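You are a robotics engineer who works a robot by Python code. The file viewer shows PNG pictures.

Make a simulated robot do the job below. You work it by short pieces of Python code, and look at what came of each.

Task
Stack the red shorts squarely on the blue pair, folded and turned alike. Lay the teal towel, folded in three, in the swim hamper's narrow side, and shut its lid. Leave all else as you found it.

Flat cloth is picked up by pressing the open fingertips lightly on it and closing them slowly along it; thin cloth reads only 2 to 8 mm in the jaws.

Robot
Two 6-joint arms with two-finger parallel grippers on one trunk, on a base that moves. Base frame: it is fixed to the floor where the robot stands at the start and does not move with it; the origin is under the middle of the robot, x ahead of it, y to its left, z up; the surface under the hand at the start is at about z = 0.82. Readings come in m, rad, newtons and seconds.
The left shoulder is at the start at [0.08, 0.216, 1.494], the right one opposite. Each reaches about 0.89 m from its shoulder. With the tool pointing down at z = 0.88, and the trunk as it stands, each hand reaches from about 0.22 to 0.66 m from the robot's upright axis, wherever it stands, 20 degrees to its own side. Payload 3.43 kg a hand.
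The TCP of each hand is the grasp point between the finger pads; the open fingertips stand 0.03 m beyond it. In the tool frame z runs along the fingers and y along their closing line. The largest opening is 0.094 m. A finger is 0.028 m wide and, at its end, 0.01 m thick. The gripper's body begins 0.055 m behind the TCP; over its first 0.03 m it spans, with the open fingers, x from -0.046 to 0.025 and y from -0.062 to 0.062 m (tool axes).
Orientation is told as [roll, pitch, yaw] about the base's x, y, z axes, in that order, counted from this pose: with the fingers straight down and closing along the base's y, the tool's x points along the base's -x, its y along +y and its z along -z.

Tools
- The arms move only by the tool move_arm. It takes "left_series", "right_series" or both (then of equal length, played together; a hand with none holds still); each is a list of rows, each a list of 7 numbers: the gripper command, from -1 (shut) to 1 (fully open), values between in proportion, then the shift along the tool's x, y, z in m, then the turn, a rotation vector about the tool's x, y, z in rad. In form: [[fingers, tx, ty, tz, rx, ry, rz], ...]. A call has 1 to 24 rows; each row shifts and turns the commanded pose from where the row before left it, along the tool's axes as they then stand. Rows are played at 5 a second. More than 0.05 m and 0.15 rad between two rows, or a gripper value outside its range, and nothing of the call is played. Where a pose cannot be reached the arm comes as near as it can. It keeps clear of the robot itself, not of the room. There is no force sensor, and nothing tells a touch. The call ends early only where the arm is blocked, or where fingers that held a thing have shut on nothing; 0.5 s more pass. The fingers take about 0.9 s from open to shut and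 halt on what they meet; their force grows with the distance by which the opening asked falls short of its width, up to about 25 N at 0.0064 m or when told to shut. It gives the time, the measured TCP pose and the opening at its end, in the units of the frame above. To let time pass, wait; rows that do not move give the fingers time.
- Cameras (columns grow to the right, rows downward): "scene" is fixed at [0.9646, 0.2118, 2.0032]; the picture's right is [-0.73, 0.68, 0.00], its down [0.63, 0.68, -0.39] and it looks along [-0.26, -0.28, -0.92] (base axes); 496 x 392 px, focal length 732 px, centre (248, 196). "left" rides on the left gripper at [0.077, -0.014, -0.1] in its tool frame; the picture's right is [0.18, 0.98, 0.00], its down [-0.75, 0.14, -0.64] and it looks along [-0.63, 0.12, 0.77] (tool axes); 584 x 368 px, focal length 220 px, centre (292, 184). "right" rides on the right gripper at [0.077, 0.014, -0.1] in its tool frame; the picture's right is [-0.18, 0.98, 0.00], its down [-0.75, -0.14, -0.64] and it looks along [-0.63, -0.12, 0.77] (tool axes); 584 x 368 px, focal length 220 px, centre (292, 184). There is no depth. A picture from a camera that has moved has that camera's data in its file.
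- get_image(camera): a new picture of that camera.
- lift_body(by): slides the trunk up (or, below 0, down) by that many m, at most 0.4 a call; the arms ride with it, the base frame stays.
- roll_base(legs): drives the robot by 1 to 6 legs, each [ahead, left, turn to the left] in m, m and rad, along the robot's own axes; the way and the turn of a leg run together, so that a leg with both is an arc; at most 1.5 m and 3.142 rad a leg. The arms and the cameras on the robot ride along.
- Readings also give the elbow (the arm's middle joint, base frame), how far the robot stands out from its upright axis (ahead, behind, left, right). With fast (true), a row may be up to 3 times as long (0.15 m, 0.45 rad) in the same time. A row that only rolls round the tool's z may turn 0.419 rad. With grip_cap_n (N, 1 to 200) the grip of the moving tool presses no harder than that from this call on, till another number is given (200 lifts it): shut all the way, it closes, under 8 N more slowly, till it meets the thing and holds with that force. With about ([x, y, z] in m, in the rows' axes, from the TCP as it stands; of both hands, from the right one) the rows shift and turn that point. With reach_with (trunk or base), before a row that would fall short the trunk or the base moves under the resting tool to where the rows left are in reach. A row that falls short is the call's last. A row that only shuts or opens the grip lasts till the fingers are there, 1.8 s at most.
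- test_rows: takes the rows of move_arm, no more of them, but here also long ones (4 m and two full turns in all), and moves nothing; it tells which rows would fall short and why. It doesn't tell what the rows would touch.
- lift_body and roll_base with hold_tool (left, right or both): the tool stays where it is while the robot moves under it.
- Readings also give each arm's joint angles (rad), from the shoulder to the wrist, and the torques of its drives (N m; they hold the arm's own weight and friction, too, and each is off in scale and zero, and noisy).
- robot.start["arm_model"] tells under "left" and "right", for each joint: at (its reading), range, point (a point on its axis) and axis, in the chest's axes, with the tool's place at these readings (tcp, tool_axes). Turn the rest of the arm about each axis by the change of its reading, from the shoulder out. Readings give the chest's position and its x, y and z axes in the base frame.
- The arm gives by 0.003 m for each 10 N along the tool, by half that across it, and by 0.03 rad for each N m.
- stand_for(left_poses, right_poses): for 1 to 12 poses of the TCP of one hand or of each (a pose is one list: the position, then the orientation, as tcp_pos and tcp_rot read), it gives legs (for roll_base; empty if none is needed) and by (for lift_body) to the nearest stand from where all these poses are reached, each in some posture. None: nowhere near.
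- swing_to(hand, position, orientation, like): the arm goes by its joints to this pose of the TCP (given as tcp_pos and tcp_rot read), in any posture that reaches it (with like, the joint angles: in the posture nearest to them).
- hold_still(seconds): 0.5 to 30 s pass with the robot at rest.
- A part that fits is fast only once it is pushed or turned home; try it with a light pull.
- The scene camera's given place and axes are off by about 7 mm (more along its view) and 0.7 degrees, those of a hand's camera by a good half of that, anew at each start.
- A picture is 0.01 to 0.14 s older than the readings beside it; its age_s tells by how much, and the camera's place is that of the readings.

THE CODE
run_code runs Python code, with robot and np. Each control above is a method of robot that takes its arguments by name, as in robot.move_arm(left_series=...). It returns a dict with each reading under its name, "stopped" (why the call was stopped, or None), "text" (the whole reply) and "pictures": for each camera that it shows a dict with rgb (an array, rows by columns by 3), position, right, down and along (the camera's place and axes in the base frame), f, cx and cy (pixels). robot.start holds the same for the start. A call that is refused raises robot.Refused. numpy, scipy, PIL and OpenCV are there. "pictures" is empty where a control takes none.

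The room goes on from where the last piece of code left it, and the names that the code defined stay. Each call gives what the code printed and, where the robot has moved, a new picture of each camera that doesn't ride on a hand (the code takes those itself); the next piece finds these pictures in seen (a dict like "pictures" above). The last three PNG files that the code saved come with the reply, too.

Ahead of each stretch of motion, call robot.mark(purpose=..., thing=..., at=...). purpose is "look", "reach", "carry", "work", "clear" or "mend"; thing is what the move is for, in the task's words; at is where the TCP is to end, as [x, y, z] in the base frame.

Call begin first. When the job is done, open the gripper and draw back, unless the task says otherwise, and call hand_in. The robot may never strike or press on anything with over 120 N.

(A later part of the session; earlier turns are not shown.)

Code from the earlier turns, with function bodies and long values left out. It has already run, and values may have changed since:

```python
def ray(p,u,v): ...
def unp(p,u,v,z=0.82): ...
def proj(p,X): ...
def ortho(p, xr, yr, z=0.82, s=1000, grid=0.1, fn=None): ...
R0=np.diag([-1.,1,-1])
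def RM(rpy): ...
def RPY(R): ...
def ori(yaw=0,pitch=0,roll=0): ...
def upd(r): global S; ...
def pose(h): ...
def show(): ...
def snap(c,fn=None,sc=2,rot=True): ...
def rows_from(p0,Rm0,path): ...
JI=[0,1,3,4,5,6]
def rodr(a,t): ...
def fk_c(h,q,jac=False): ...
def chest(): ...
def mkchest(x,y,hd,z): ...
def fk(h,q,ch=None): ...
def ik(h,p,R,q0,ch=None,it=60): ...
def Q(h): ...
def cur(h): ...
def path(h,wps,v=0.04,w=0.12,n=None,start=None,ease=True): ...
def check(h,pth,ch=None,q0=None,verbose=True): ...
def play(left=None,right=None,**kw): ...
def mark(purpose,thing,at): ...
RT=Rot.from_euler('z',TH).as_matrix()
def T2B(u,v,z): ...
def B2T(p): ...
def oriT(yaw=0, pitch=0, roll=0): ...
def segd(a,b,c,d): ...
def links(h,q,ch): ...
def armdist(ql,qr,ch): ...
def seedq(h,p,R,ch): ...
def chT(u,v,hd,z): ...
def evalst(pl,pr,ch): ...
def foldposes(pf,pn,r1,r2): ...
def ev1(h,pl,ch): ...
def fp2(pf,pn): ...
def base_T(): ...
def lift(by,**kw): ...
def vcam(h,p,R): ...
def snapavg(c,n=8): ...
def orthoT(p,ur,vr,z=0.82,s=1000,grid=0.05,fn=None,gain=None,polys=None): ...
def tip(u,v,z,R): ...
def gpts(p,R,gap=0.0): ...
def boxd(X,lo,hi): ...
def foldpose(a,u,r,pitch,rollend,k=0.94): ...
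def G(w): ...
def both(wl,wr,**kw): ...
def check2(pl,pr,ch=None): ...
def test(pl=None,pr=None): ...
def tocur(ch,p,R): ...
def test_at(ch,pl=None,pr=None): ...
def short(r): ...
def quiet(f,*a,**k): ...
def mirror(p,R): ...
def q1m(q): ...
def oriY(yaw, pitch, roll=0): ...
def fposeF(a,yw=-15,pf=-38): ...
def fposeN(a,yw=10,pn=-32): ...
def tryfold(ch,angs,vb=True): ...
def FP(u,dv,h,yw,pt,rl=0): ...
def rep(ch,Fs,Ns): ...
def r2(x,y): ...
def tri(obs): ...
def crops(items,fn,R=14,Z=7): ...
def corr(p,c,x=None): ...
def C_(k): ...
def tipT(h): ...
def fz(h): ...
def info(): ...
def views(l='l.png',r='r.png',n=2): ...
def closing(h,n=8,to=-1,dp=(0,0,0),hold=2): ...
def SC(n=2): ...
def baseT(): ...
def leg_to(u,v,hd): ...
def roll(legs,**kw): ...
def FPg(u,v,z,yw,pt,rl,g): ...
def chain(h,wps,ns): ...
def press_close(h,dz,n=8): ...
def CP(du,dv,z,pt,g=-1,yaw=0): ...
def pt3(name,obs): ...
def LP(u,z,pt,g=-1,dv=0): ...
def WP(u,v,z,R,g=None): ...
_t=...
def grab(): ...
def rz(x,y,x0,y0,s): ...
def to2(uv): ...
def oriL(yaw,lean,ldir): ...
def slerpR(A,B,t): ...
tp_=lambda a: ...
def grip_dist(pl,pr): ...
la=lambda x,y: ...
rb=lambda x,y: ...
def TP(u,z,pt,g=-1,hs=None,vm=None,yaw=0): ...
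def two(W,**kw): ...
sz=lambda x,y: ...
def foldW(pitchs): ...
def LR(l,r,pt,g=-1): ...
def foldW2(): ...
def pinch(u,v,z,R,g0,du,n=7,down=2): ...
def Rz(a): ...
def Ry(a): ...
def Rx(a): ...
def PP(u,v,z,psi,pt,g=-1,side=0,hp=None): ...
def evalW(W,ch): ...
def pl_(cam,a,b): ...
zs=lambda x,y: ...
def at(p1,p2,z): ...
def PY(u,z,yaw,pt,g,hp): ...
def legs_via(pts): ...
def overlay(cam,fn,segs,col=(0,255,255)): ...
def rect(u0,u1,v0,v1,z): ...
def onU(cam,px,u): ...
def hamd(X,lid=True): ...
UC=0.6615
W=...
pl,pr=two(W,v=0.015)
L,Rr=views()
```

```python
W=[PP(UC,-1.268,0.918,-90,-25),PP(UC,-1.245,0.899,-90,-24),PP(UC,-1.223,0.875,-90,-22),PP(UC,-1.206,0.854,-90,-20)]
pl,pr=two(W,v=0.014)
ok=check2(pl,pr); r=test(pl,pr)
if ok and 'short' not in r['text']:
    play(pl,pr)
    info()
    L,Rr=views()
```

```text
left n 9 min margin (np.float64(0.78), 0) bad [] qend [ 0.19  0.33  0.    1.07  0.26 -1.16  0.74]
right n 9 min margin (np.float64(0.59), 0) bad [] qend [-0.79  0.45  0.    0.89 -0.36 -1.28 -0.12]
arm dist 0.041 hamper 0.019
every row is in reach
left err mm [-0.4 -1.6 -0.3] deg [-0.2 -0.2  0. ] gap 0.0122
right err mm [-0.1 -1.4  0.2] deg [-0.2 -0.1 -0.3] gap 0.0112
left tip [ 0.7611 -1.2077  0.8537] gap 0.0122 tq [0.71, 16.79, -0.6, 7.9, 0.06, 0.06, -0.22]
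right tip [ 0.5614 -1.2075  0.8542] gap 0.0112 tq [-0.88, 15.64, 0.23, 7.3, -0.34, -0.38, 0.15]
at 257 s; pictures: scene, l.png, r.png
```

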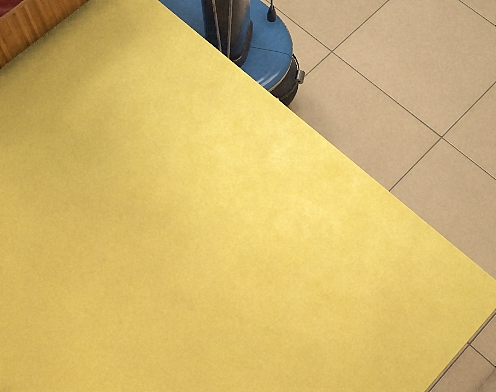

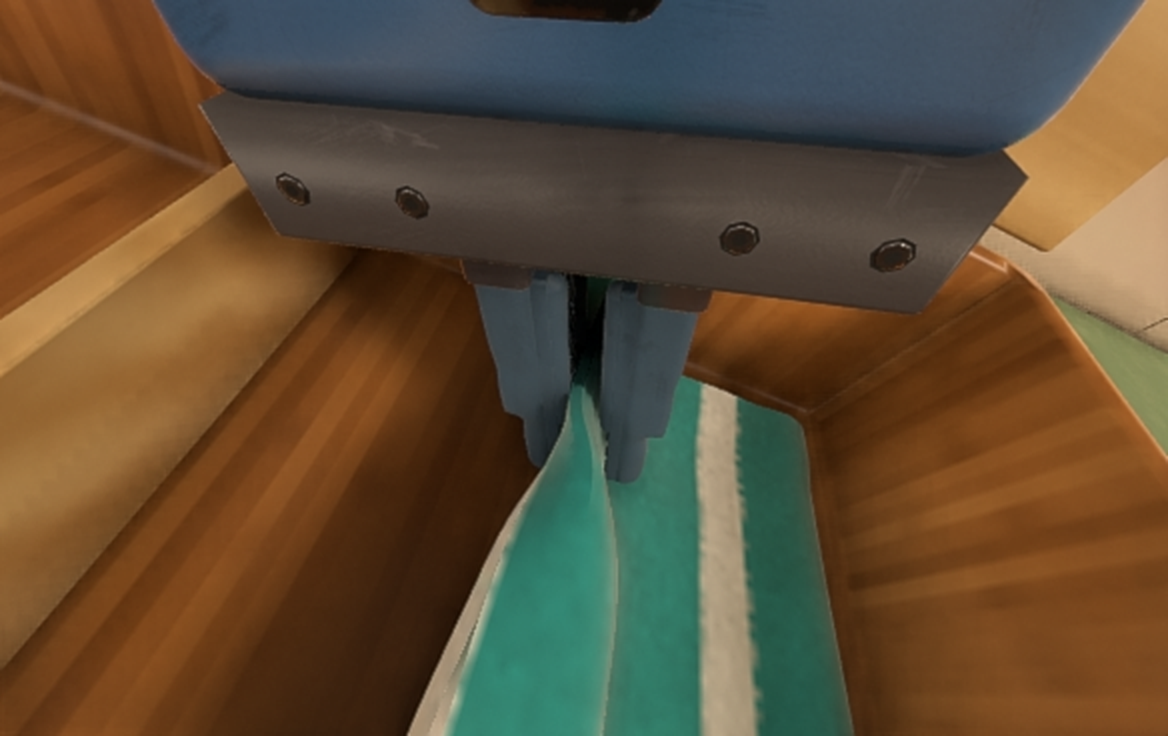

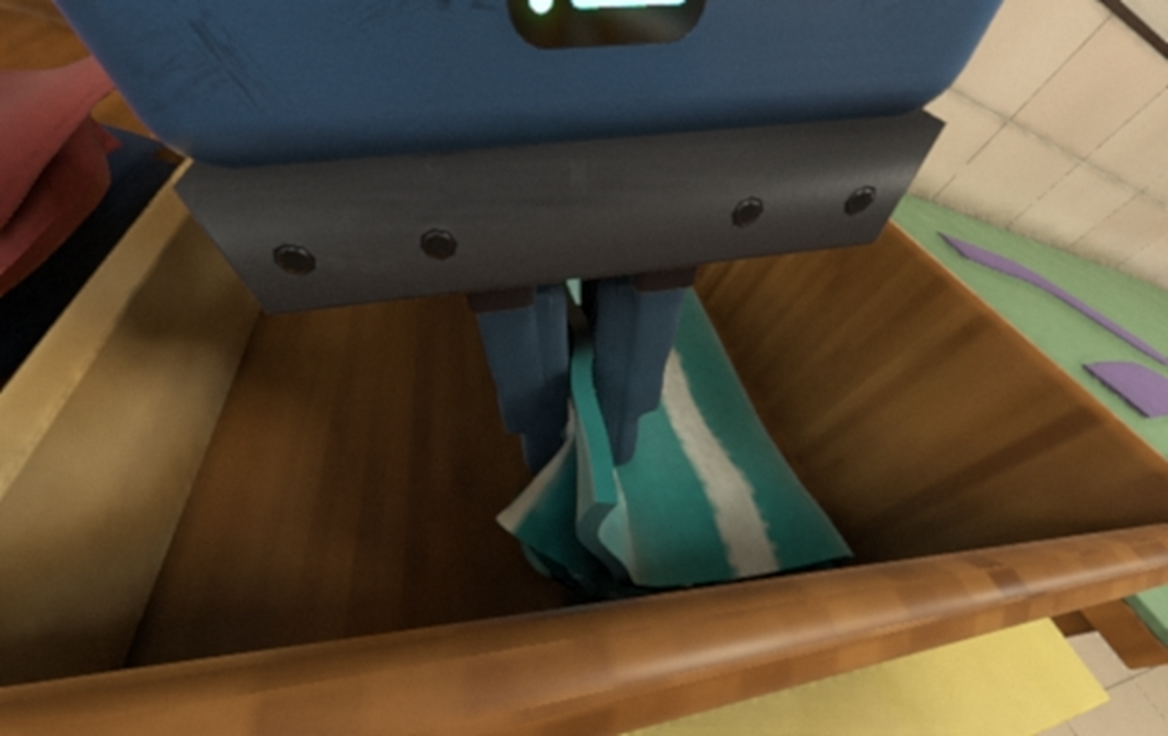

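```python
for nm,cam,px,z in(('apex far',L,(802,425),0.838),('apex mid',L,(850,720),0.838),('apex near',Rr,(850,556),0.84),('far end',L,(740,398),0.84),('near end',Rr,(700,584),0.84)):
    print(nm,np.round(unp(cam,*r2(*px),z)@RT,4))
W=[PP(UC,-1.200,0.853,-90,-20,G(0.026)),PP(UC,-1.193,0.854,-90,-18,G(0.031)),PP(UC,-1.178,0.857,-90,-13,G(0.031)),PP(UC,-1.163,0.860,-90,-8,G(0.030)),PP(UC,-1.150,0.864,-90,-4,G(0.029)),PP(UC,-1.143,0.875,-90,-2,G(0.029)),PP(UC,-1.143,0.92,-90,-6,G(0.032))]
ns=[2,1,1,1,1,1,2]
pl=chain('left',[w[0] for w in W],ns); pr=chain('right',[w[1] for w in W],ns)
ok=check2(pl,pr); r=test(pl,pr)
print([(round(float(hamd(gpts(*a[:2],(a[2]+1)*0.047))),3),round(float(hamd(gpts(*b[:2],(b[2]+1)*0.047))),3)) for a,b in zip(pl,pr)])
print(evalW(W,chest()))
```

```text
apex far [ 0.8128 -1.3091  0.838 ]
apex mid [ 0.704  -1.3107  0.838 ]
apex near [ 0.515  -1.3207  0.84  ]
far end [ 0.812  -1.2743  0.84  ]
near end [ 0.5119 -1.2471  0.84  ]
left n 9 min margin (np.float64(0.41), 8) bad [] qend [ 0.2   0.28  0.    1.4   0.07 -1.6   0.81]
right n 9 min margin (np.float64(0.4), 8) bad [] qend [-0.8   0.38  0.    1.25 -0.1  -1.61 -0.21]
arm dist 0.035 hamper 0.011
every row is in reach
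[(0.019, 0.018), (0.018, 0.018), (0.02, 0.021), (0.02, 0.03), (0.02, 0.02), (0.011, 0.011), (0.015, 0.015), (0.016, 0.016), (0.03, 0.03)]
(0.4, 0.035, 0.17)
at 257 s; pictures: scene
```

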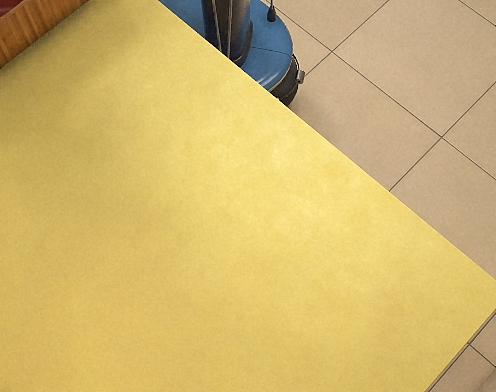

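```python
mark('clear','teal towel',W[-1][0][0])
play(pl,pr)
info()
L,Rr=views()
```

```text
left err mm [-0.5 -2.1 -0. ] deg [ 0.3 -0.2  0.2] gap 0.0317
right err mm [-1.1 -1.8  0.4] deg [ 0.2 -0.2  0.2] gap 0.0323
left tip [ 0.7609 -1.1449  0.92  ] gap 0.0317 tq [0.42, 16.08, -0.5, 7.27, 0.21, -0.17, -0.19]
right tip [ 0.5604 -1.1446  0.9204] gap 0.0323 tq [-1.0, 16.15, 0.11, 7.35, -0.1, -0.01, 0.1]
at 259 s; pictures: scene, l.png, r.png
```

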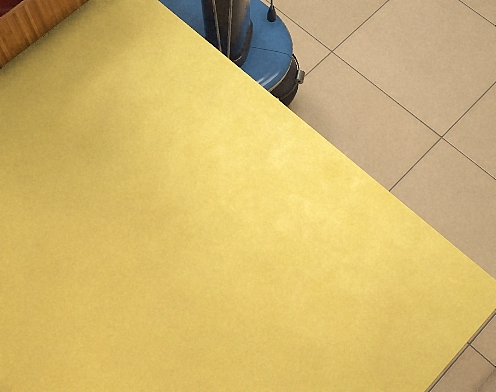

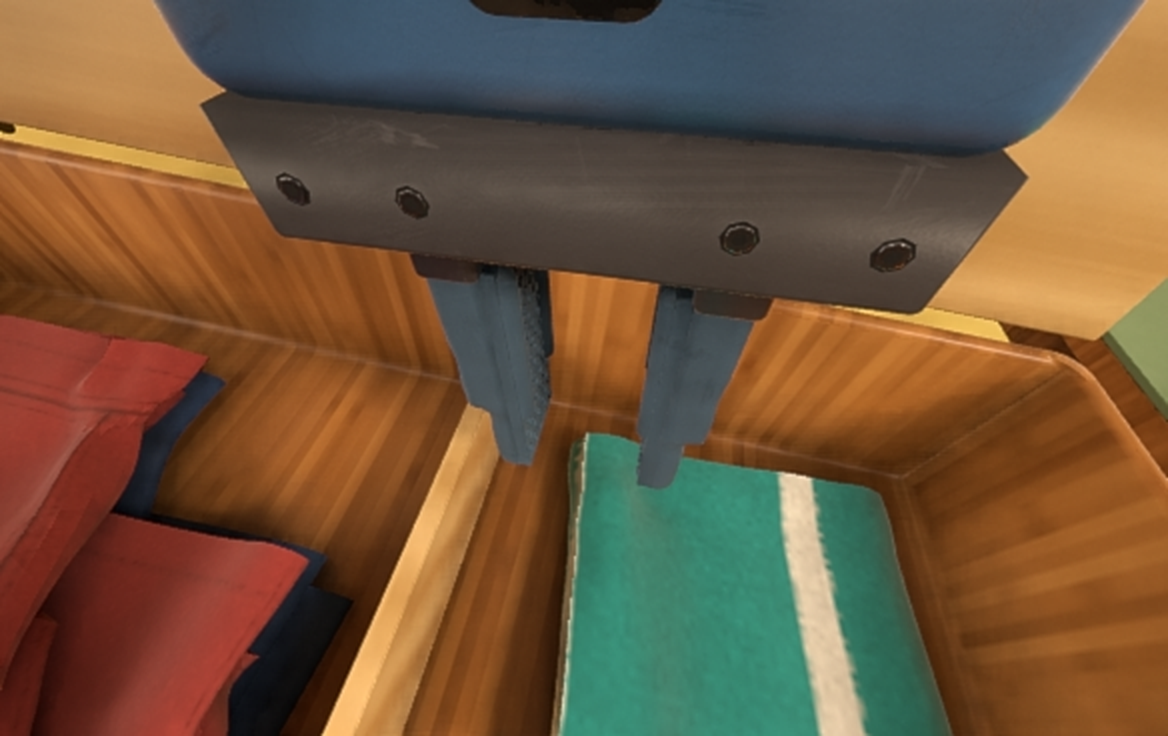

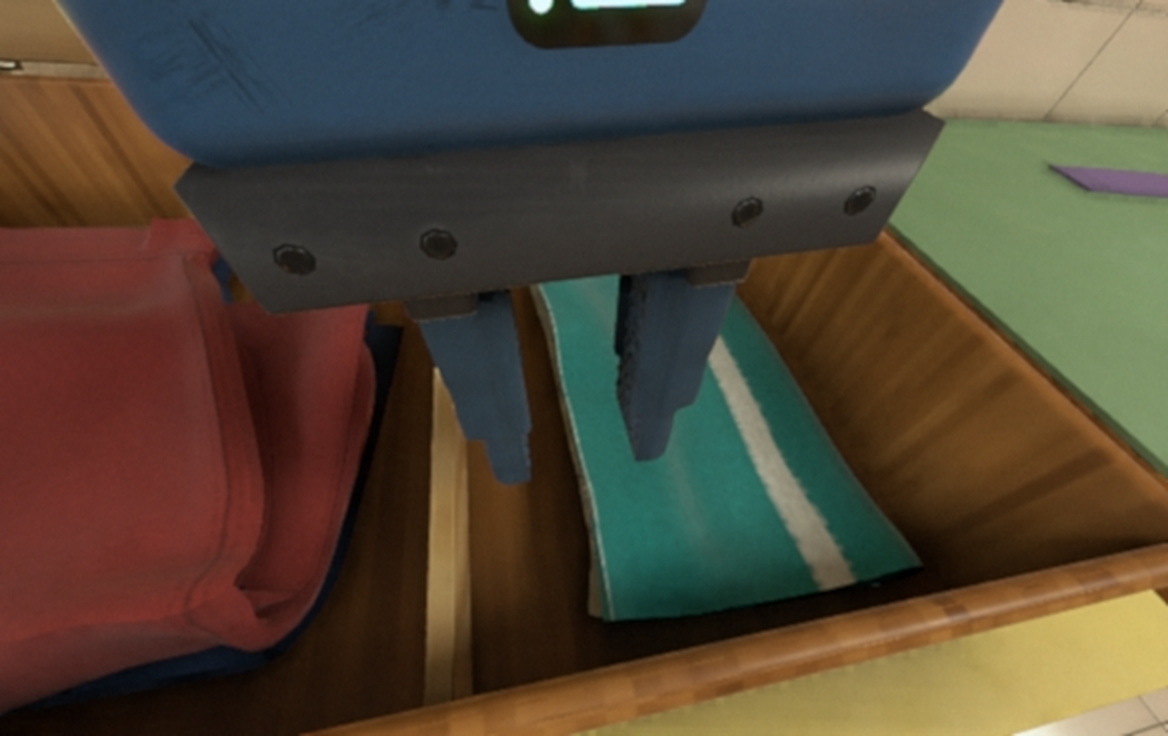

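```python
L,Rr=views(None,None,5)
a=orthoT(L,(0.46,0.86),(-1.36,-0.80),z=0.842,s=1800,fn='a.png')
b=orthoT(Rr,(0.46,0.86),(-1.36,-0.80),z=0.842,s=1800,fn='b.png')
pt3('red corner',[(L,r2(207,357)),(Rr,r2(193,220))])
pt3('red leg corner',[(L,r2(308,560)),(Rr,r2(368,306))])
pt3('blue leg corner',[(L,r2(352,600)),(Rr,r2(402,327))])
```

```text
red corner [ 0.7982 -0.93    0.8506] res [9.2 7.8]
red leg corner [ 0.7172 -1.0422  0.8429] res [0.5 0.3]
blue leg corner [ 0.7089 -1.0615  0.8305] res [0.1 0.1]
at 259 s; pictures: a.png, b.png
```

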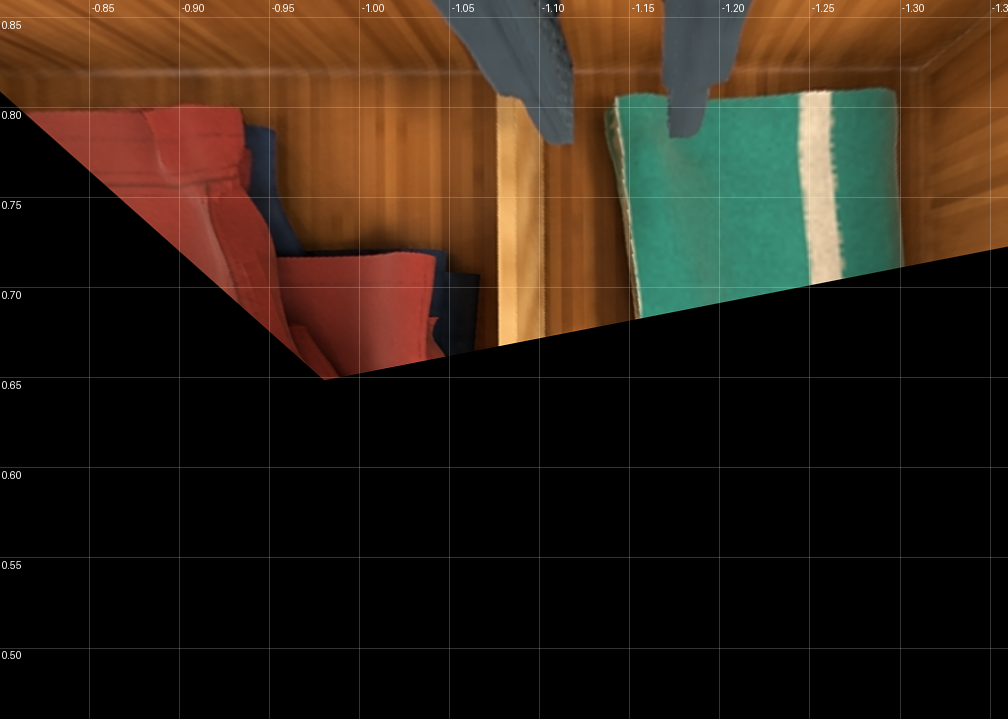

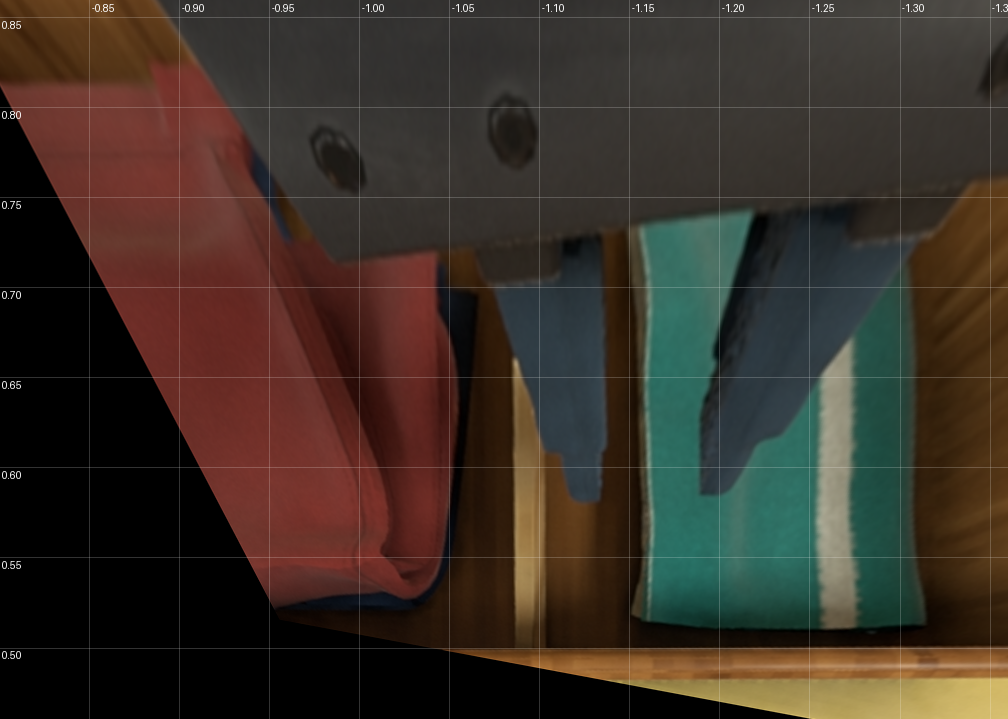

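```python
print(R0, JI)
HU,HZ=0.845,0.931
def lidpose(th,phi,flip,rho=0.374,v=-1.02,mis=0,off=0,g=0):
    t=np.radians(th); er=np.array([-np.cos(t),0,np.sin(t)]); n=np.array([np.sin(t),0,np.cos(t)])
    P=np.array([HU,v,HZ])+rho*er+off*n
    t2=np.radians(th+mis); er2=np.array([-np.cos(t2),0,np.sin(t2)]); n2=np.array([np.sin(t2),0,np.cos(t2)])
    f=np.radians(phi); z=-er2*np.cos(f)+np.array([0,-1,0])*np.sin(f); y=flip*n2; x=np.cross(y,z)
    R=RT@np.c_[x,y,z]
    return (T2B(*P)-0.03*R[:,2],R,g)
def ikmulti(h,a,ch):
    out=[]; q0=seedq(h,a[0],a[1],ch)
    for q5,q6,q7 in [(0,-1.2,q0[6]),(1.2,-1.2,0),(-1.2,-1.2,0),(1.2,-1.2,2),(-1.2,-1.2,-2),(1.2,-1.2,-2),(-1.2,-1.2,2)]:
        q=q0.copy(); q[4:]=[q5,q6,q7]
        q,e,m=ik(h,a[0],a[1],q,ch,30)
        if e<1e-3 and not any(np.abs(q-o).max()<0.1 for o in out): out.append(q)
    return out
def follow(h,pl,q,ch):
    qs=[];mm=9
    for a in pl:
        q1,e,m=ik(h,a[0],a[1],q,ch,20)
        if e>1e-3 or np.abs(q1-q).max()>0.9: return None
        q=q1; qs.append(q); mm=min(mm,m,q[3]-0.3,q1m(q))
    return mm,qs
ths=[100,88,76,64,52,40,28,16,8,0]
def wristT(a): return B2T(a[0]-0.205*a[1][:,2])
t0=_t.time(); res=[]
for h in('left','right'):
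  s=1 if h=='left' else -1
  for phi in (-45,-25,25,45,60):
    for flip in (1,-1):
      pl=[lidpose(t,phi,flip) for t in ths]
      if phi*( (pl[0][1][:,0]@RT)[2])*np.sign(phi)<0: continue   # camera on the outer side
      Wr=np.array([wristT(a) for a in pl])
      for bu in (0.0,0.07,0.14,0.22):
        for bv in np.arange(-1.3,-0.39,0.15):
          if np.hypot(bu-0.5,bv+1.41)<0.42: continue
          for hd in (-80,-57,-35,-15,0,20):
            for z in (1.35,1.42,1.495):
              a=np.radians(hd); sh=np.array([bu+0.08*np.cos(a)-s*0.216*np.sin(a),bv+0.08*np.sin(a)+s*0.216*np.cos(a),z+0.0])
              d=np.linalg.norm(Wr-sh,axis=1)
              if d.max()>0.67 or d.min()<0.25: continue
              rel=(Wr-sh)[:,:2]@np.array([[np.cos(a),-np.sin(a)],[np.sin(a),np.cos(a)]])
              az=s*np.arctan2(rel[:,1],rel[:,0])
              if az.min()<-0.85 or az.max()>1.7 or np.linalg.norm(rel,axis=1).min()<0.08: continue
              res.append((h,phi,flip,bu,round(bv,2),hd,z))
print(len(res),_t.time()-t0)
```

```text
[[-1.  0.  0.]
 [ 0.  1.  0.]
 [ 0.  0. -1.]] [0, 1, 3, 4, 5, 6]
56 0.07573723793029785
at 259 s; pictures: none, as the robot has not moved
```

```python
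def cands(plf,hs=('left','right'),bus=(0.05,0.10,0.14,0.18,0.22),zs=(1.28,1.35,1.42,1.495)):
    out=[]
    for key,pl in plf:
      Wr=np.array([wristT(a) for a in pl])
      for h in hs:
        s=1 if h=='left' else -1
        for bu in bus:
          for bv in np.arange(-1.3,-0.29,0.075):
            if np.hypot(bu-0.5,bv+1.41)<0.42: continue
            for hd in (-90,-75,-57,-40,-20,0,20):
              for z in zs:
                a=np.radians(hd); sh=np.array([bu+0.08*np.cos(a)-s*0.216*np.sin(a),bv+0.08*np.sin(a)+s*0.216*np.cos(a),z])
                d=np.linalg.norm(Wr-sh,axis=1)
                if d.max()>0.665 or d.min()<0.25: continue
                rel=(Wr-sh)[:,:2]@np.array([[np.cos(a),-np.sin(a)],[np.sin(a),np.cos(a)]])
                az=s*np.arctan2(rel[:,1],rel[:,0])
                if az.min()<-0.85 or az.max()>1.7 or np.linalg.norm(rel,axis=1).min()<0.08: continue
                out.append((key,h,bu,round(bv,3),hd,z,pl))
    return out
plf=[]
for phi in (-60,-45,-25,25,45,60):
    for flip in (1,-1):
        pl=[lidpose(t,phi,flip) for t in ths]
        if (pl[0][1][:,0]@RT)[2]>0: plf.append(((phi,flip),pl))
C_=cands(plf); print(len(C_))
t0=_t.time(); good=[]
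for key,h,bu,bv,hd,z,pl in C_[:3000]:
    ch=chT(bu,bv,hd,z)
    for q in ikmulti(h,pl[0],ch):
        f=follow(h,pl,q,ch)
        if f: good.append((round(float(f[0]),2),key,h,bu,float(bv),hd,z,np.round(f[1][0][JI],2).tolist(),np.round(f[1][-1][JI],2).tolist()))
    if _t.time()-t0>80: print('cut'); break
print(len(good),_t.time()-t0)
for g in sorted(good,key=lambda g:-g[0])[:25]: print(g)
```

```text
462
31 34.27671575546265
(0.19, (60, -1), 'right', 0.22, -0.475, 0, 1.495, [0.2, 1.04, 0.87, -1.05, -1.66, -2.11], [1.17, -0.38, 1.33, -0.2, 0.63, -1.4])
(0.16, (-60, 1), 'left', 0.05, -1.3, -57, 1.495, [1.03, 1.11, 0.73, -1.08, -1.75, -1.98], [1.31, -0.5, 1.39, -2.18, -0.95, 0.88])
(0.16, (60, -1), 'left', 0.05, -0.85, -57, 1.495, [0.97, 1.11, 0.74, 1.09, -1.77, 1.98], [0.78, -0.5, 1.39, 2.09, -1.02, -0.83])
(0.16, (60, -1), 'left', 0.14, -0.55, -57, 1.28, [0.48, 1.44, 0.72, 0.92, -1.55, 2.47], [-0.61, -0.11, 1.84, -1.32, -0.58, 2.84])
(0.16, (60, -1), 'left', 0.14, -0.475, -75, 1.28, [0.79, 1.43, 0.75, 0.92, -1.56, 2.49], [-0.31, -0.1, 1.83, -1.32, -0.59, 2.85])
(0.13, (60, -1), 'left', 0.1, -0.625, -90, 1.495, [1.39, 0.97, 1.02, 1.07, -1.71, 2.17], [0.33, -0.42, 1.36, 0.32, 0.66, 1.31])
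(0.12, (60, -1), 'left', 0.18, -0.55, -57, 1.28, [0.45, 1.31, 1.03, 0.91, -1.64, 2.63], [-0.73, -0.1, 1.83, -1.37, -0.7, 2.89])
(0.12, (60, -1), 'left', 0.18, -0.4, -90, 1.28, [1.01, 1.37, 0.89, 0.89, -1.58, 2.58], [-0.12, -0.05, 1.78, -1.36, -0.67, 2.88])
(0.11, (60, -1), 'left', 0.18, -0.475, -75, 1.28, [0.76, 1.3, 1.04, 0.9, -1.64, 2.64], [-0.43, -0.09, 1.82, -1.38, -0.71, 2.89])
(0.09, (60, -1), 'left', 0.1, -0.775, -57, 1.495, [0.84, 0.93, 1.1, 1.08, -1.75, 2.2], [-0.27, -0.47, 1.38, 0.34, 0.69, 1.3])
(0.09, (60, -1), 'left', 0.22, -0.4, -90, 1.28, [0.97, 1.26, 1.14, 0.87, -1.65, 2.7], [-0.24, -0.03, 1.76, -1.41, -0.78, 2.91])
(0.08, (-60, 1), 'left', 0.05, -1.225, -57, 1.495, [0.92, 1.11, 0.72, -1.1, -1.85, -1.92], [0.44, -0.48, 1.38, -1.55, -1.6, 0.67])
(0.08, (60, -1), 'left', 0.1, -0.7, -75, 1.495, [1.15, 0.91, 1.13, 1.08, -1.75, 2.22], [-0.01, -0.47, 1.38, 0.43, 0.71, 1.24])
(0.08, (60, -1), 'left', 0.22, -0.475, -75, 1.28, [0.72, 1.21, 1.26, 0.89, -1.71, 2.76], [-0.55, -0.06, 1.79, -1.42, -0.83, 2.92])
(0.08, (60, -1), 'right', 0.18, -0.55, 20, 1.495, [0.5, 0.91, 1.13, -1.09, -1.76, -2.21], [1.65, -0.47, 1.38, -0.4, 0.71, -1.26])
(0.07, (-60, 1), 'left', 0.05, -1.15, -75, 1.495, [1.23, 1.09, 0.77, -1.11, -1.86, -1.94], [0.7, -0.48, 1.38, -1.52, -1.64, 0.67])
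(0.07, (-60, 1), 'right', 0.14, -1.0, 20, 1.495, [0.42, 1.04, 0.87, 1.12, -1.88, 1.99], [0.99, -0.5, 1.39, 1.5, -1.66, -0.69])
(0.07, (60, -1), 'left', 0.05, -0.925, -57, 1.495, [1.08, 1.12, 0.71, 1.1, -1.86, 1.91], [1.63, -0.47, 1.38, 1.5, -1.66, -0.66])
(0.06, (60, -1), 'left', 0.14, -0.85, -20, 1.42, [0.13, 1.2, 0.78, 1.05, -1.67, 2.18], [-0.79, -0.46, 1.67, 0.26, 0.38, 1.33])
(0.06, (60, -1), 'left', 0.14, -0.475, -90, 1.28, [1.14, 1.37, 0.89, 0.98, -1.67, 2.52], [-0.01, -0.26, 1.98, -1.32, -0.55, 2.85])
(0.05, (60, -1), 'left', 0.1, -0.55, -75, 1.28, [0.92, 1.44, 0.71, 0.99, -1.64, 2.41], [-0.16, -0.3, 2.01, -1.27, -0.45, 2.81])
(0.05, (60, -1), 'left', 0.22, -0.475, -57, 1.28, [0.32, 1.34, 0.95, 0.82, -1.54, 2.66], [-0.8, 0.13, 1.58, -1.43, -0.76, 2.95])
(0.05, (60, -1), 'left', 0.22, -0.4, -75, 1.28, [0.62, 1.34, 0.96, 0.81, -1.54, 2.67], [-0.5, 0.14, 1.56, -1.44, -0.77, 2.95])
(0.05, (60, -1), 'right', 0.14, -0.7, 20, 1.495, [0.26, 1.05, 0.86, -1.12, -1.89, -1.98], [-0.39, -0.49, 1.39, -1.44, -1.74, 0.68])
(0.04, (60, -1), 'left', 0.14, -0.85, -40, 1.495, [0.56, 0.87, 1.21, 1.1, -1.79, 2.24], [-0.7, -0.5, 1.39, 0.53, 0.75, 1.17])
at 259 s; pictures: none, as the robot has not moved
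```

```python
ths=[100,85,68,51,34,17,0]
plf=[]
for phi in (-45,0,30,45,58):
  for m0,m1 in ((-10,10),(-20,20)):
    for flip in (1,-1):
        pl=[lidpose(t,phi,flip,mis=m1+(m0-m1)*t/100) for t in ths]
        if phi==0 or (pl[0][1][:,0]@RT)[2]>0: plf.append(((phi,flip,m1),pl))
C_=cands(plf,bus=(0.10,0.15,0.20),zs=(1.40,1.495)); print(len(C_))
C_=[c for c in C_ if -1.16<c[3]<-0.54]; print(len(C_))
t0=_t.time(); good=[]
def ikq(h,a,ch):
    out=[]; q0=seedq(h,a[0],a[1],ch)
    for q5,q6,q7 in [(0,-1.4,q0[6]),(1.0,-1.5,1.8),(-1.0,-1.5,-1.8)]:
        q=q0.copy(); q[1]=1.0;q[3]=1.0; q[4:]=[q5,q6,q7]
        q,e,m=ik(h,a[0],a[1],q,ch,14)
        if e<1e-3 and not any(np.abs(q-o).max()<0.1 for o in out): out.append(q)
    return out
for key,h,bu,bv,hd,z,pl in C_:
    ch=chT(bu,bv,hd,z)
    for q in ikq(h,pl[0],ch):
        f=follow(h,pl,q,ch)
        if f: good.append((round(float(f[0]),2),key,h,bu,float(bv),hd,z,np.round(f[1][0][JI],2).tolist(),np.round(f[1][-1][JI],2).tolist(),round(float(np.abs(np.diff(f[1],axis=0)).max()),2)))
    if _t.time()-t0>80: print('cut'); break
print(len(good),_t.time()-t0)
for g in sorted(good,key=lambda g:-g[0])[:30]: print(g)
```

```text
618
490
33 8.544657945632935
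(0.27, (58, -1, 20), 'left', 0.15, -1.0, 0, 1.495, [-0.06, 1.13, 0.71, 1.0, -1.57, 1.68], [-0.28, -0.48, 1.56, 1.83, -0.77, -0.22], 0.81)
(0.23, (58, -1, 20), 'right', 0.15, -0.625, 0, 1.495, [-0.03, 1.13, 0.71, -1.02, -1.65, -1.64], [-0.16, -0.48, 1.56, -1.58, -1.16, 0.16], 0.79)
(0.22, (58, -1, 20), 'left', 0.1, -1.0, -20, 1.495, [0.36, 1.03, 0.91, 1.02, -1.68, 1.73], [0.39, -0.53, 1.58, 1.66, -1.05, -0.2], 0.69)
(0.22, (58, -1, 20), 'right', 0.1, -0.625, 20, 1.495, [0.38, 1.03, 0.9, -1.01, -1.65, -1.75], [0.54, -0.53, 1.58, -1.79, -0.86, 0.23], 0.75)
(0.21, (58, -1, 20), 'left', 0.15, -1.075, 0, 1.495, [0.06, 1.13, 0.71, 1.03, -1.67, 1.62], [0.3, -0.47, 1.55, 1.51, -1.28, -0.16], 0.8)
(0.18, (58, -1, 10), 'left', 0.1, -1.0, -20, 1.495, [0.35, 1.14, 0.69, 1.03, -1.71, 1.79], [0.39, -0.51, 1.49, 1.79, -1.1, -0.47], 0.84)
(0.17, (58, -1, 20), 'right', 0.1, -0.7, 20, 1.495, [0.26, 1.04, 0.89, -1.04, -1.74, -1.69], [-0.13, -0.5, 1.57, -1.43, -1.44, 0.19], 0.7)
(0.16, (45, -1, 20), 'right', 0.15, -0.55, 0, 1.495, [0.13, 1.16, 0.77, -0.75, -1.61, -1.79], [0.8, -0.51, 1.63, 0.06, 0.21, -1.88], 0.79)
(0.14, (45, -1, 20), 'left', 0.1, -0.925, -20, 1.495, [0.19, 1.09, 0.93, 0.75, -1.66, 1.87], [-0.66, -0.51, 1.63, 0.73, 0.28, 1.16], 0.72)
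(0.14, (58, -1, 20), 'left', 0.1, -1.075, -20, 1.495, [0.47, 1.05, 0.86, 1.05, -1.76, 1.66], [0.99, -0.47, 1.55, 1.36, -1.58, -0.2], 0.71)
(0.14, (58, -1, 20), 'left', 0.2, -1.075, 0, 1.495, [0.06, 0.92, 1.13, 1.06, -1.78, 1.81], [0.48, -0.58, 1.6, 1.44, -1.43, -0.24], 0.64)
(0.11, (45, -1, 20), 'left', 0.15, -1.075, 0, 1.495, [0.01, 1.13, 0.83, 0.8, -1.73, 1.72], [0.06, -0.6, 1.66, 1.69, -0.85, -0.21], 0.77)
(0.11, (58, -1, 20), 'left', 0.1, -0.625, -90, 1.495, [1.37, 0.85, 1.29, 0.95, -1.63, 2.0], [0.32, -0.49, 1.56, 0.6, 0.37, 1.34], 0.63)
(0.1, (58, -1, 20), 'left', 0.1, -1.0, -40, 1.495, [0.81, 0.87, 1.24, 1.09, -1.84, 1.84], [1.58, -0.58, 1.6, 1.23, -1.76, -0.32], 0.65)
(0.09, (58, -1, 20), 'left', 0.15, -1.075, -20, 1.495, [0.48, 0.88, 1.23, 1.1, -1.86, 1.82], [1.31, -0.55, 1.59, 1.18, -1.83, -0.33], 0.65)
(0.07, (-45, 1, 20), 'right', 0.15, -0.925, 0, 1.495, [0.07, 1.14, 0.82, 0.82, -1.77, 1.68], [0.49, -0.57, 1.65, 1.47, -1.23, -0.19], 0.77)
(0.07, (58, -1, 20), 'left', 0.1, -0.775, -57, 1.495, [0.83, 0.81, 1.35, 0.97, -1.67, 2.01], [-0.28, -0.54, 1.58, 0.61, 0.41, 1.35], 0.64)
(0.07, (58, -1, 20), 'right', 0.1, -0.775, 20, 1.495, [0.15, 1.09, 0.78, -1.06, -1.81, -1.59], [-0.54, -0.39, 1.51, -1.24, -1.8, 0.22], 0.74)
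(0.05, (45, -1, 20), 'right', 0.15, -0.7, 0, 1.495, [-0.09, 1.15, 0.8, -0.82, -1.78, -1.65], [-0.63, -0.55, 1.64, -1.41, -1.35, 0.2], 0.77)
(0.05, (58, -1, 10), 'left', 0.1, -1.0, -40, 1.495, [0.8, 0.94, 1.11, 1.1, -1.9, 1.94], [1.63, -0.55, 1.5, 1.27, -1.82, -0.52], 0.72)
(0.05, (58, -1, 20), 'right', 0.15, -0.55, 0, 1.4, [0.08, 1.26, 0.73, -1.0, -1.64, -1.82], [0.42, -0.58, 1.94, -1.55, -0.61, -0.19], 0.82)
(0.04, (45, -1, 20), 'left', 0.1, -1.075, -20, 1.495, [0.42, 1.06, 0.98, 0.83, -1.83, 1.74], [0.95, -0.61, 1.66, 1.43, -1.32, -0.23], 0.69)
(0.04, (58, -1, 10), 'left', 0.15, -1.075, -20, 1.495, [0.48, 0.95, 1.09, 1.1, -1.91, 1.92], [1.36, -0.52, 1.49, 1.22, -1.89, -0.53], 0.71)
(0.04, (58, -1, 20), 'left', 0.1, -1.15, -20, 1.495, [0.59, 1.12, 0.73, 1.06, -1.82, 1.54], [1.32, -0.34, 1.47, 1.2, -1.88, -0.23], 0.77)
(0.04, (58, -1, 20), 'left', 0.15, -1.075, 0, 1.4, [0.06, 1.25, 0.75, 1.05, -1.75, 1.76], [0.3, -0.59, 1.94, 1.44, -1.31, 0.12], 0.77)
(0.04, (58, -1, 20), 'left', 0.15, -1.0, 0, 1.4, [-0.06, 1.25, 0.75, 1.01, -1.66, 1.82], [-0.28, -0.59, 1.94, 1.54, -0.74, 0.17], 0.77)
(0.03, (45, -1, 20), 'left', 0.15, -1.15, 0, 1.495, [0.12, 1.16, 0.78, 0.82, -1.79, 1.63], [0.76, -0.53, 1.63, 1.35, -1.47, -0.2], 0.78)
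(0.03, (58, -1, 20), 'right', 0.15, -0.625, 0, 1.4, [-0.03, 1.25, 0.76, -1.04, -1.73, -1.78], [-0.16, -0.6, 1.95, -1.47, -1.17, -0.13], 0.77)
(0.02, (58, -1, 20), 'left', 0.1, -1.075, -20, 1.4, [0.47, 1.19, 0.9, 1.09, -1.84, 1.81], [0.99, -0.59, 1.94, 1.37, -1.64, 0.06], 0.69)
(0.01, (-45, 1, 20), 'right', 0.1, -0.925, 20, 1.495, [0.48, 1.08, 0.95, 0.84, -1.86, 1.69], [1.26, -0.55, 1.64, 1.28, -1.6, -0.25], 0.7)
at 259 s; pictures: none, as the robot has not moved
```

```python
def lidd(X,th):
    t=np.radians(th); er=np.array([-np.cos(t),0,np.sin(t)]); n=np.array([np.sin(t),0,np.cos(t)])
    D=X-[HU,0,HZ]; Y=np.c_[D@er,X[:,1],D@n]
    return boxd(Y,(0,-1.34,-0.008),(0.3625,-0.715,0.008))
def armclear(h,q,ch,th):
    out=[]
    for a,b,r in links(h,q,ch)[:2]:
        X=np.array([B2T(a+(b-a)*t) for t in np.linspace(0,1,15)]); out.append(min(lidd(X,th),hamd(X,False))-r)
    return round(float(min(out)),3)
def bodyclear(a,th):
    X=gpts(a[0],a[1],0.02)[250:]; return round(float(min(lidd(X,th),hamd(X,False))),3)
ch=chest()
for phi in (45,52,58):
  for mis in (0,-10,-20):
    T1=[100,90,80,70,60,50]
    pl=[lidpose(t,phi,-1,mis=mis) for t in T1]
    for q in ikq('left',pl[0],ch):
        row=[];qq=q
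        for a,t in zip(pl,T1):
            qq,e,m=ik('left',a[0],a[1],qq,ch); row.append((round(float(m),2) if e<1e-3 else None,armclear('left',qq,ch,t),bodyclear(a,t)))
        print(phi,mis,np.round(q[JI],2),row)
```

```text
52 -20 [ 0.9   0.56  1.95  0.99 -1.96  2.25] [(0.05, 0.065, 0.027), (0.05, 0.066, 0.027), (0.02, 0.075, 0.027), (None, 0.042, 0.027), (None, 0.045, 0.027), (None, 0.083, 0.027)]
58 0 [ 0.94  0.61  1.76  1.19 -1.98  2.49] [(0.02, 0.033, 0.018), (0.02, 0.032, 0.018), (0.04, 0.039, 0.018), (None, 0.042, 0.018), (None, 0.018, 0.018), (None, 0.037, 0.018)]
58 -10 [ 0.94  0.57  1.85  1.14 -1.94  2.36] [(0.07, 0.043, 0.017), (0.07, 0.044, 0.017), (0.11, 0.052, 0.017), (None, 0.042, 0.017), (None, 0.016, 0.017), (None, 0.053, 0.017)]
58 -20 [ 0.93  0.52  1.93  1.08 -1.88  2.22] [(0.12, 0.054, 0.017), (0.14, 0.056, 0.017), (0.06, 0.064, 0.017), (None, 0.039, 0.017), (None, 0.03, 0.017), (None, 0.066, 0.017)]
at 259 s; pictures: none, as the robot has not moved
```

```python
ths=list(range(100,-1,-10))
def mk(phi,m0,m1,phi1=None):
    phi1=phi if phi1 is None else phi1
    return [lidpose(t,phi1+(phi-phi1)*t/100,-1,mis=m1+(m0-m1)*t/100) for t in ths]
t0=_t.time(); good=[]
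for key in ((58,-12,12,58),(58,-5,15,58),(58,-15,15,45),(50,-15,15,60)):
  pl=mk(*key); Wr=np.array([wristT(a) for a in pl])
  for bu in (0.03,0.07,0.11,0.15):
    for bv in np.arange(-1.1,-0.5,0.05):
      for hd in (-70,-57,-45,-30,-15,0):
        for z in (1.43,1.495):
          a=np.radians(hd); sh=np.array([bu+0.08*np.cos(a)-0.216*np.sin(a),bv+0.08*np.sin(a)+0.216*np.cos(a),z])
          d=np.linalg.norm(Wr-sh,axis=1)
          if d.max()>0.665 or d.min()<0.27: continue
          rel=(Wr-sh)[:,:2]@np.array([[np.cos(a),-np.sin(a)],[np.sin(a),np.cos(a)]]); az=np.arctan2(rel[:,1],rel[:,0])
          if az.min()<-0.85 or az.max()>1.7 or np.linalg.norm(rel,axis=1).min()<0.07: continue
          ch=chT(bu,bv,hd,z)
          q,e,m=ik('left',pl[0][0],pl[0][1],np.array([az[0],1.0,0,0.9,1.0,-1.6,1.8]),ch,20)
          if e>1e-3: continue
          f=follow('left',pl,q,ch)
          if f: good.append((round(float(f[0]),2),key,bu,round(float(bv),2),hd,z,round(float(np.abs(np.diff(f[1],axis=0)).max()),2),round(float(np.linalg.norm(rel,axis=1).min()),2),np.array(f[1])))
print(len(good),_t.time()-t0)
good.sort(key=lambda g:-g[0])
for g in good[:25]: print(g[:-1])
print(np.round(good[0][-1][:,JI],2))
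```

```text
110 9.044450283050537
(0.26, (58, -12, 12, 58), 0.07, -0.75, -45, 1.495, 0.83, 0.18)
(0.25, (50, -15, 15, 60), 0.07, -0.75, -45, 1.495, 0.54, 0.18)
(0.21, (50, -15, 15, 60), 0.03, -0.85, -45, 1.495, 0.63, 0.13)
(0.2, (58, -12, 12, 58), 0.03, -0.8, -57, 1.495, 0.74, 0.12)
(0.2, (50, -15, 15, 60), 0.11, -0.95, -15, 1.495, 0.6, 0.13)
(0.19, (58, -12, 12, 58), 0.03, -0.75, -70, 1.495, 0.75, 0.11)
(0.19, (58, -12, 12, 58), 0.07, -0.95, -30, 1.495, 0.61, 0.1)
(0.19, (50, -15, 15, 60), 0.07, -0.9, -30, 1.495, 0.63, 0.13)
(0.18, (58, -12, 12, 58), 0.03, -0.85, -57, 1.495, 0.57, 0.1)
(0.18, (50, -15, 15, 60), 0.03, -0.9, -45, 1.495, 0.6, 0.12)
(0.18, (50, -15, 15, 60), 0.03, -0.8, -57, 1.495, 0.68, 0.12)
(0.17, (50, -15, 15, 60), 0.03, -0.75, -70, 1.495, 0.69, 0.12)
(0.17, (50, -15, 15, 60), 0.07, -0.95, -30, 1.495, 0.56, 0.11)
(0.17, (50, -15, 15, 60), 0.11, -1.0, -15, 1.495, 0.58, 0.11)
(0.16, (58, -12, 12, 58), 0.03, -0.8, -70, 1.495, 0.55, 0.09)
(0.16, (58, -12, 12, 58), 0.07, -0.75, -57, 1.495, 0.47, 0.13)
(0.16, (58, -5, 15, 58), 0.03, -0.8, -70, 1.495, 0.63, 0.09)
(0.16, (58, -5, 15, 58), 0.07, -0.75, -57, 1.495, 0.51, 0.13)
(0.16, (50, -15, 15, 60), 0.03, -0.65, -70, 1.43, 0.61, 0.19)
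(0.15, (58, -12, 12, 58), 0.03, -0.9, -57, 1.495, 0.57, 0.1)
(0.15, (58, -12, 12, 58), 0.07, -1.0, -30, 1.495, 0.61, 0.11)
(0.15, (58, -12, 12, 58), 0.07, -0.7, -70, 1.495, 0.45, 0.13)
(0.15, (58, -5, 15, 58), 0.07, -0.7, -70, 1.495, 0.5, 0.13)
(0.15, (50, -15, 15, 60), 0.03, -0.85, -57, 1.495, 0.53, 0.1)
(0.14, (58, -12, 12, 58), 0.03, -0.85, -70, 1.495, 0.55, 0.09)
[[ 0.53  1.07  0.83  0.95 -1.52  1.96]
 [ 0.49  0.82  1.37  0.9  -1.6   2.09]
 [ 0.44  0.62  1.73  0.84 -1.62  2.13]
 [ 0.38  0.43  2.    0.76 -1.58  2.1 ]
 [ 0.29  0.22  2.19  0.67 -1.47  2.02]
 [ 0.19 -0.01  2.3   0.57 -1.26  1.9 ]
 [ 0.06 -0.22  2.3   0.47 -0.96  1.79]
 [-0.09 -0.38  2.2   0.38 -0.6   1.72]
 [-0.23 -0.44  2.02  0.19 -0.25  1.78]
 [-0.34 -0.42  1.75  0.93  0.1   0.95]
 [-0.39 -0.33  1.4   0.38  0.41  1.41]]
at 259 s; pictures: none, as the robot has not moved
```

```python
ths=list(range(100,-1,-5))
for st in ((0.07,-0.75,-48),(0.07,-0.75,-52),(0.07,-0.75,-57),(0.06,-0.76,-55),(0.08,-0.72,-57)):
  for key in ((52,-12,12,58),(55,-10,15,58)):
    pl=mk(*key); ch=chT(*st,1.495)
    q,e,m=ik('left',pl[0][0],pl[0][1],np.array([0.6,1.0,0,0.9,1.0,-1.6,1.8]),ch,30)
    f=follow('left',pl,q,ch)
    if f: print(st,key,round(f[0],2),np.round(np.abs(np.diff(f[1],axis=0)).max(0)[JI],2),min(armclear('left',q,ch,t) for q,t in zip(f[1],ths)),min(bodyclear(a,t) for a,t in zip(pl,ths)),np.round(f[1][0][JI],2),np.round(f[1][-1][JI],2),'min|q6|',round(np.abs(np.array(f[1])[:,5]).min(),2))
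    else: print(st,key,None)
```

```text
(0.07, -0.75, -48) (52, -12, 12, 58) None
(0.07, -0.75, -48) (55, -10, 15, 58) None
(0.07, -0.75, -52) (52, -12, 12, 58) None
(0.07, -0.75, -52) (55, -10, 15, 58) None
(0.07, -0.75, -57) (52, -12, 12, 58) 0.13 [0.08 0.13 0.26 0.65 0.2  0.7 ] 0.08 0.017 [ 0.78  1.01  1.04  0.88 -1.68  2.04] [-0.15 -0.44  1.47  0.29  0.44  1.5 ] min|q6| 0.04
(0.07, -0.75, -57) (55, -10, 15, 58) 0.14 [0.08 0.13 0.27 0.06 0.19 0.08] 0.073 0.017 [ 0.79  1.01  1.01  0.94 -1.66  2.05] [-0.14 -0.45  1.5   0.28  0.39  1.55] min|q6| 0.08
(0.06, -0.76, -55) (52, -12, 12, 58) None
(0.06, -0.76, -55) (55, -10, 15, 58) None
(0.08, -0.72, -57) (52, -12, 12, 58) None
(0.08, -0.72, -57) (55, -10, 15, 58) None
at 259 s; pictures: none, as the robot has not moved
```

```python
ths=list(range(100,-1,-10))
def mk2(x,TH_=None):
    f0,fm,f1,m0,m1=x
    out=[]
    for t in (TH_ if TH_ is not None else ths):
        s=t/100; phi=f1*(1-s)*(1-2*s)+4*fm*s*(1-s)+f0*s*(2*s-1)
        out.append(lidpose(t,phi,-1,mis=m1+(m0-m1)*s))
    return out
def score(p,ret=False):
    bu,bv,hd,z=p[:4]; pl=mk2(p[4:]); ch=chT(bu,bv,hd,z)
    w=wristT(pl[0]); a=np.radians(hd); sh=np.array([bu+0.08*np.cos(a)-0.216*np.sin(a),bv+0.08*np.sin(a)+0.216*np.cos(a)])
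    az=np.arctan2(*(w[:2]-sh)[::-1])-a
    q,e,m=ik('left',pl[0][0],pl[0][1],np.array([az,1.0,0,0.9,0.9,-1.6,1.9]),ch,20)
    if e>1e-3: return -9
    f=follow('left',pl,q,ch)
    if not f: return -5
    qs=np.array(f[1]); st=np.abs(np.diff(qs,axis=0)).max()
    sc_=min(f[0],0.3)+min(0,(-qs[:,5]).min()-0.5)*0.6+min(0,0.42-st)*0.6+min(0,qs[:,3].min()-0.65)*0.5-0.1*np.hypot(bu-0.223,bv+0.835)-0.001*abs(hd+57)-0.2*(1.495-z)
    return (sc_,f[0],st,qs) if ret else sc_
lo=np.array([-0.02,-1.1,-80,1.3,35,15,10,-15,0]);hi=np.array([0.2,-0.5,10,1.495,60,60,60,0,15])
rng=np.random.default_rng(0); outs=[]
t0=_t.time()
for p in ([0.07,-0.75,-45,1.495,55,45,35,-12,15],[0.11,-0.95,-15,1.495,50,55,60,-15,15],[0.07,-0.95,-30,1.495,58,58,58,-12,12],[0.1,-0.6,-57,1.35,55,45,40,-12,15]):
    p=np.array(p,float); b=score(p); t1=_t.time(); sg=0.15
    while _t.time()-t1<17:
        c=np.clip(p+rng.normal(size=9)*(hi-lo)*sg*(rng.random(9)<0.5),lo,hi); s=score(c)
        if s>b: p,b=c,s
        sg=0.15 if _t.time()-t1<7 else 0.05
    outs.append(p); r=score(p,True); print(np.round(p,3),b if not isinstance(r,tuple) else np.round(r[:3],2))
    if isinstance(r,tuple): print(np.round(r[3][::2][:,JI],2))
```

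```text
[  0.075  -0.998 -42.56    1.495  60.     60.     30.615 -14.571   8.613] [0.07 0.13 0.46]
[[ 0.87  0.97  1.01  1.11 -1.84  1.81]
 [ 0.92  0.54  1.8   1.26 -1.87  1.9 ]
 [ 1.    0.12  2.26  1.27 -1.82  1.67]
 [ 1.11 -0.41  2.43  1.2  -1.64  1.06]
 [ 1.32 -0.79  2.2   1.31 -1.38  0.19]
 [ 1.44 -0.75  1.57  1.7  -1.24 -0.67]]
[  0.097  -0.951 -23.402   1.495  48.689  60.     60.    -15.     15.   ] [0.09 0.21 0.53]
[[ 0.32  1.09  0.9   0.85 -1.72  1.88]
 [ 0.32  0.61  1.78  0.95 -1.8   2.02]
 [ 0.3   0.17  2.24  0.97 -1.65  1.84]
 [ 0.27 -0.32  2.36  1.01 -1.3   1.32]
 [ 0.2  -0.59  2.09  1.33 -0.92  0.54]
 [ 0.1  -0.51  1.52  1.95 -0.82 -0.42]]
[ 3.3000e-02 -8.2900e-01 -5.7454e+01  1.4950e+00  5.1644e+01  6.0000e+01
  6.0000e+01 -1.5000e+01  7.7570e+00] [0.12 0.21 0.53]
[[ 0.92  1.07  0.9   0.9  -1.7   1.87]
 [ 0.91  0.6   1.79  0.97 -1.77  2.  ]
 [ 0.89  0.15  2.25  0.96 -1.61  1.79]
 [ 0.84 -0.35  2.36  1.01 -1.22  1.24]
 [ 0.75 -0.6   2.06  1.41 -0.84  0.38]
 [ 0.64 -0.49  1.45  2.11 -0.83 -0.67]]
[  0.114  -0.546 -57.674   1.3    60.     58.166  60.    -15.     15.   ] [0.15 0.26 0.48]
[[ 0.49  1.38  0.8   0.83 -1.47  2.27]
 [ 0.33  1.05  1.61  0.6  -1.69  2.45]
 [ 0.1   0.77  2.07  0.31 -1.74  2.39]
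 [-0.18  0.41  2.29 -0.04 -1.5   2.26]
 [-0.41  0.06  2.22 -0.39 -1.01  2.32]
 [-0.5  -0.1   1.87 -0.96 -0.55  2.74]]
at 259 s; pictures: none, as the robot has not moved
```

```python
_score=score
def elb(qs):
    o=[]
    for q in qs:
        p,R,J,Pn=fk_c('left',q,True); o.append(min(np.linalg.norm((Pn[2]+(Pn[4]-Pn[2])*t)[:2]) for t in (0,0.25,0.5,0.75,1)))
    return min(o)
def score2(p):
    r=_score(p,True)
    if not isinstance(r,tuple): return r
    return r[0]+min(0,elb(r[3])-0.215)*5
outs2=[]
for p in (outs[1],outs[3],np.array([0.07,-0.75,-45,1.40,55,55,55,-15,15])):
    p=np.array(p,float); b=score2(p); t1=_t.time()
    while _t.time()-t1<22:
        sg=0.15 if _t.time()-t1<9 else 0.04
        c=np.clip(p+rng.normal(size=9)*(hi-lo)*sg*(rng.random(9)<0.5),lo,hi); s=score2(c)
        if s>b: p,b=c,s
    outs2.append(p); r=_score(p,True); print(np.round(p,3).tolist(),round(b,2))
    if isinstance(r,tuple): print(np.round(r[1:3],2),round(elb(r[3]),3)); print(np.round(r[3][::2][:,JI],2))
```

```text
[0.144, -0.97, -7.173, 1.495, 47.367, 60.0, 60.0, -15.0, 15.0] 0.08
[0.23 0.56] 0.222
[[-0.    1.12  0.83  0.81 -1.69  1.87]
 [-0.01  0.63  1.75  0.91 -1.77  2.02]
 [-0.03  0.19  2.22  0.92 -1.62  1.85]
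 [-0.09 -0.29  2.34  0.97 -1.24  1.36]
 [-0.19 -0.56  2.07  1.31 -0.82  0.59]
 [-0.32 -0.48  1.51  2.06 -0.71 -0.47]]
[0.114, -0.547, -58.355, 1.3, 60.0, 58.166, 60.0, -15.0, 15.0] 0.15
[0.26 0.47] 0.229
[[ 0.51  1.37  0.82  0.83 -1.48  2.27]
 [ 0.35  1.04  1.62  0.61 -1.7   2.45]
 [ 0.12  0.77  2.08  0.31 -1.75  2.39]
 [-0.17  0.41  2.3  -0.04 -1.51  2.26]
 [-0.4   0.05  2.23 -0.39 -1.01  2.32]
 [-0.49 -0.11  1.88 -0.96 -0.55  2.75]]
[0.062, -0.881, -29.992, 1.495, 52.721, 60.0, 60.0, -15.0, 9.91] 0.03
[0.27 0.66] 0.205
[[ 0.37  1.18  0.65  0.89 -1.57  1.8 ]
 [ 0.35  0.65  1.68  0.91 -1.69  1.99]
 [ 0.29  0.22  2.16  0.87 -1.54  1.83]
 [ 0.19 -0.25  2.29  0.88 -1.12  1.39]
 [ 0.03 -0.51  2.03  1.29 -0.63  0.58]
 [-0.09 -0.41  1.43  2.32 -0.62 -0.74]]
at 259 s; pictures: none, as the robot has not moved
```

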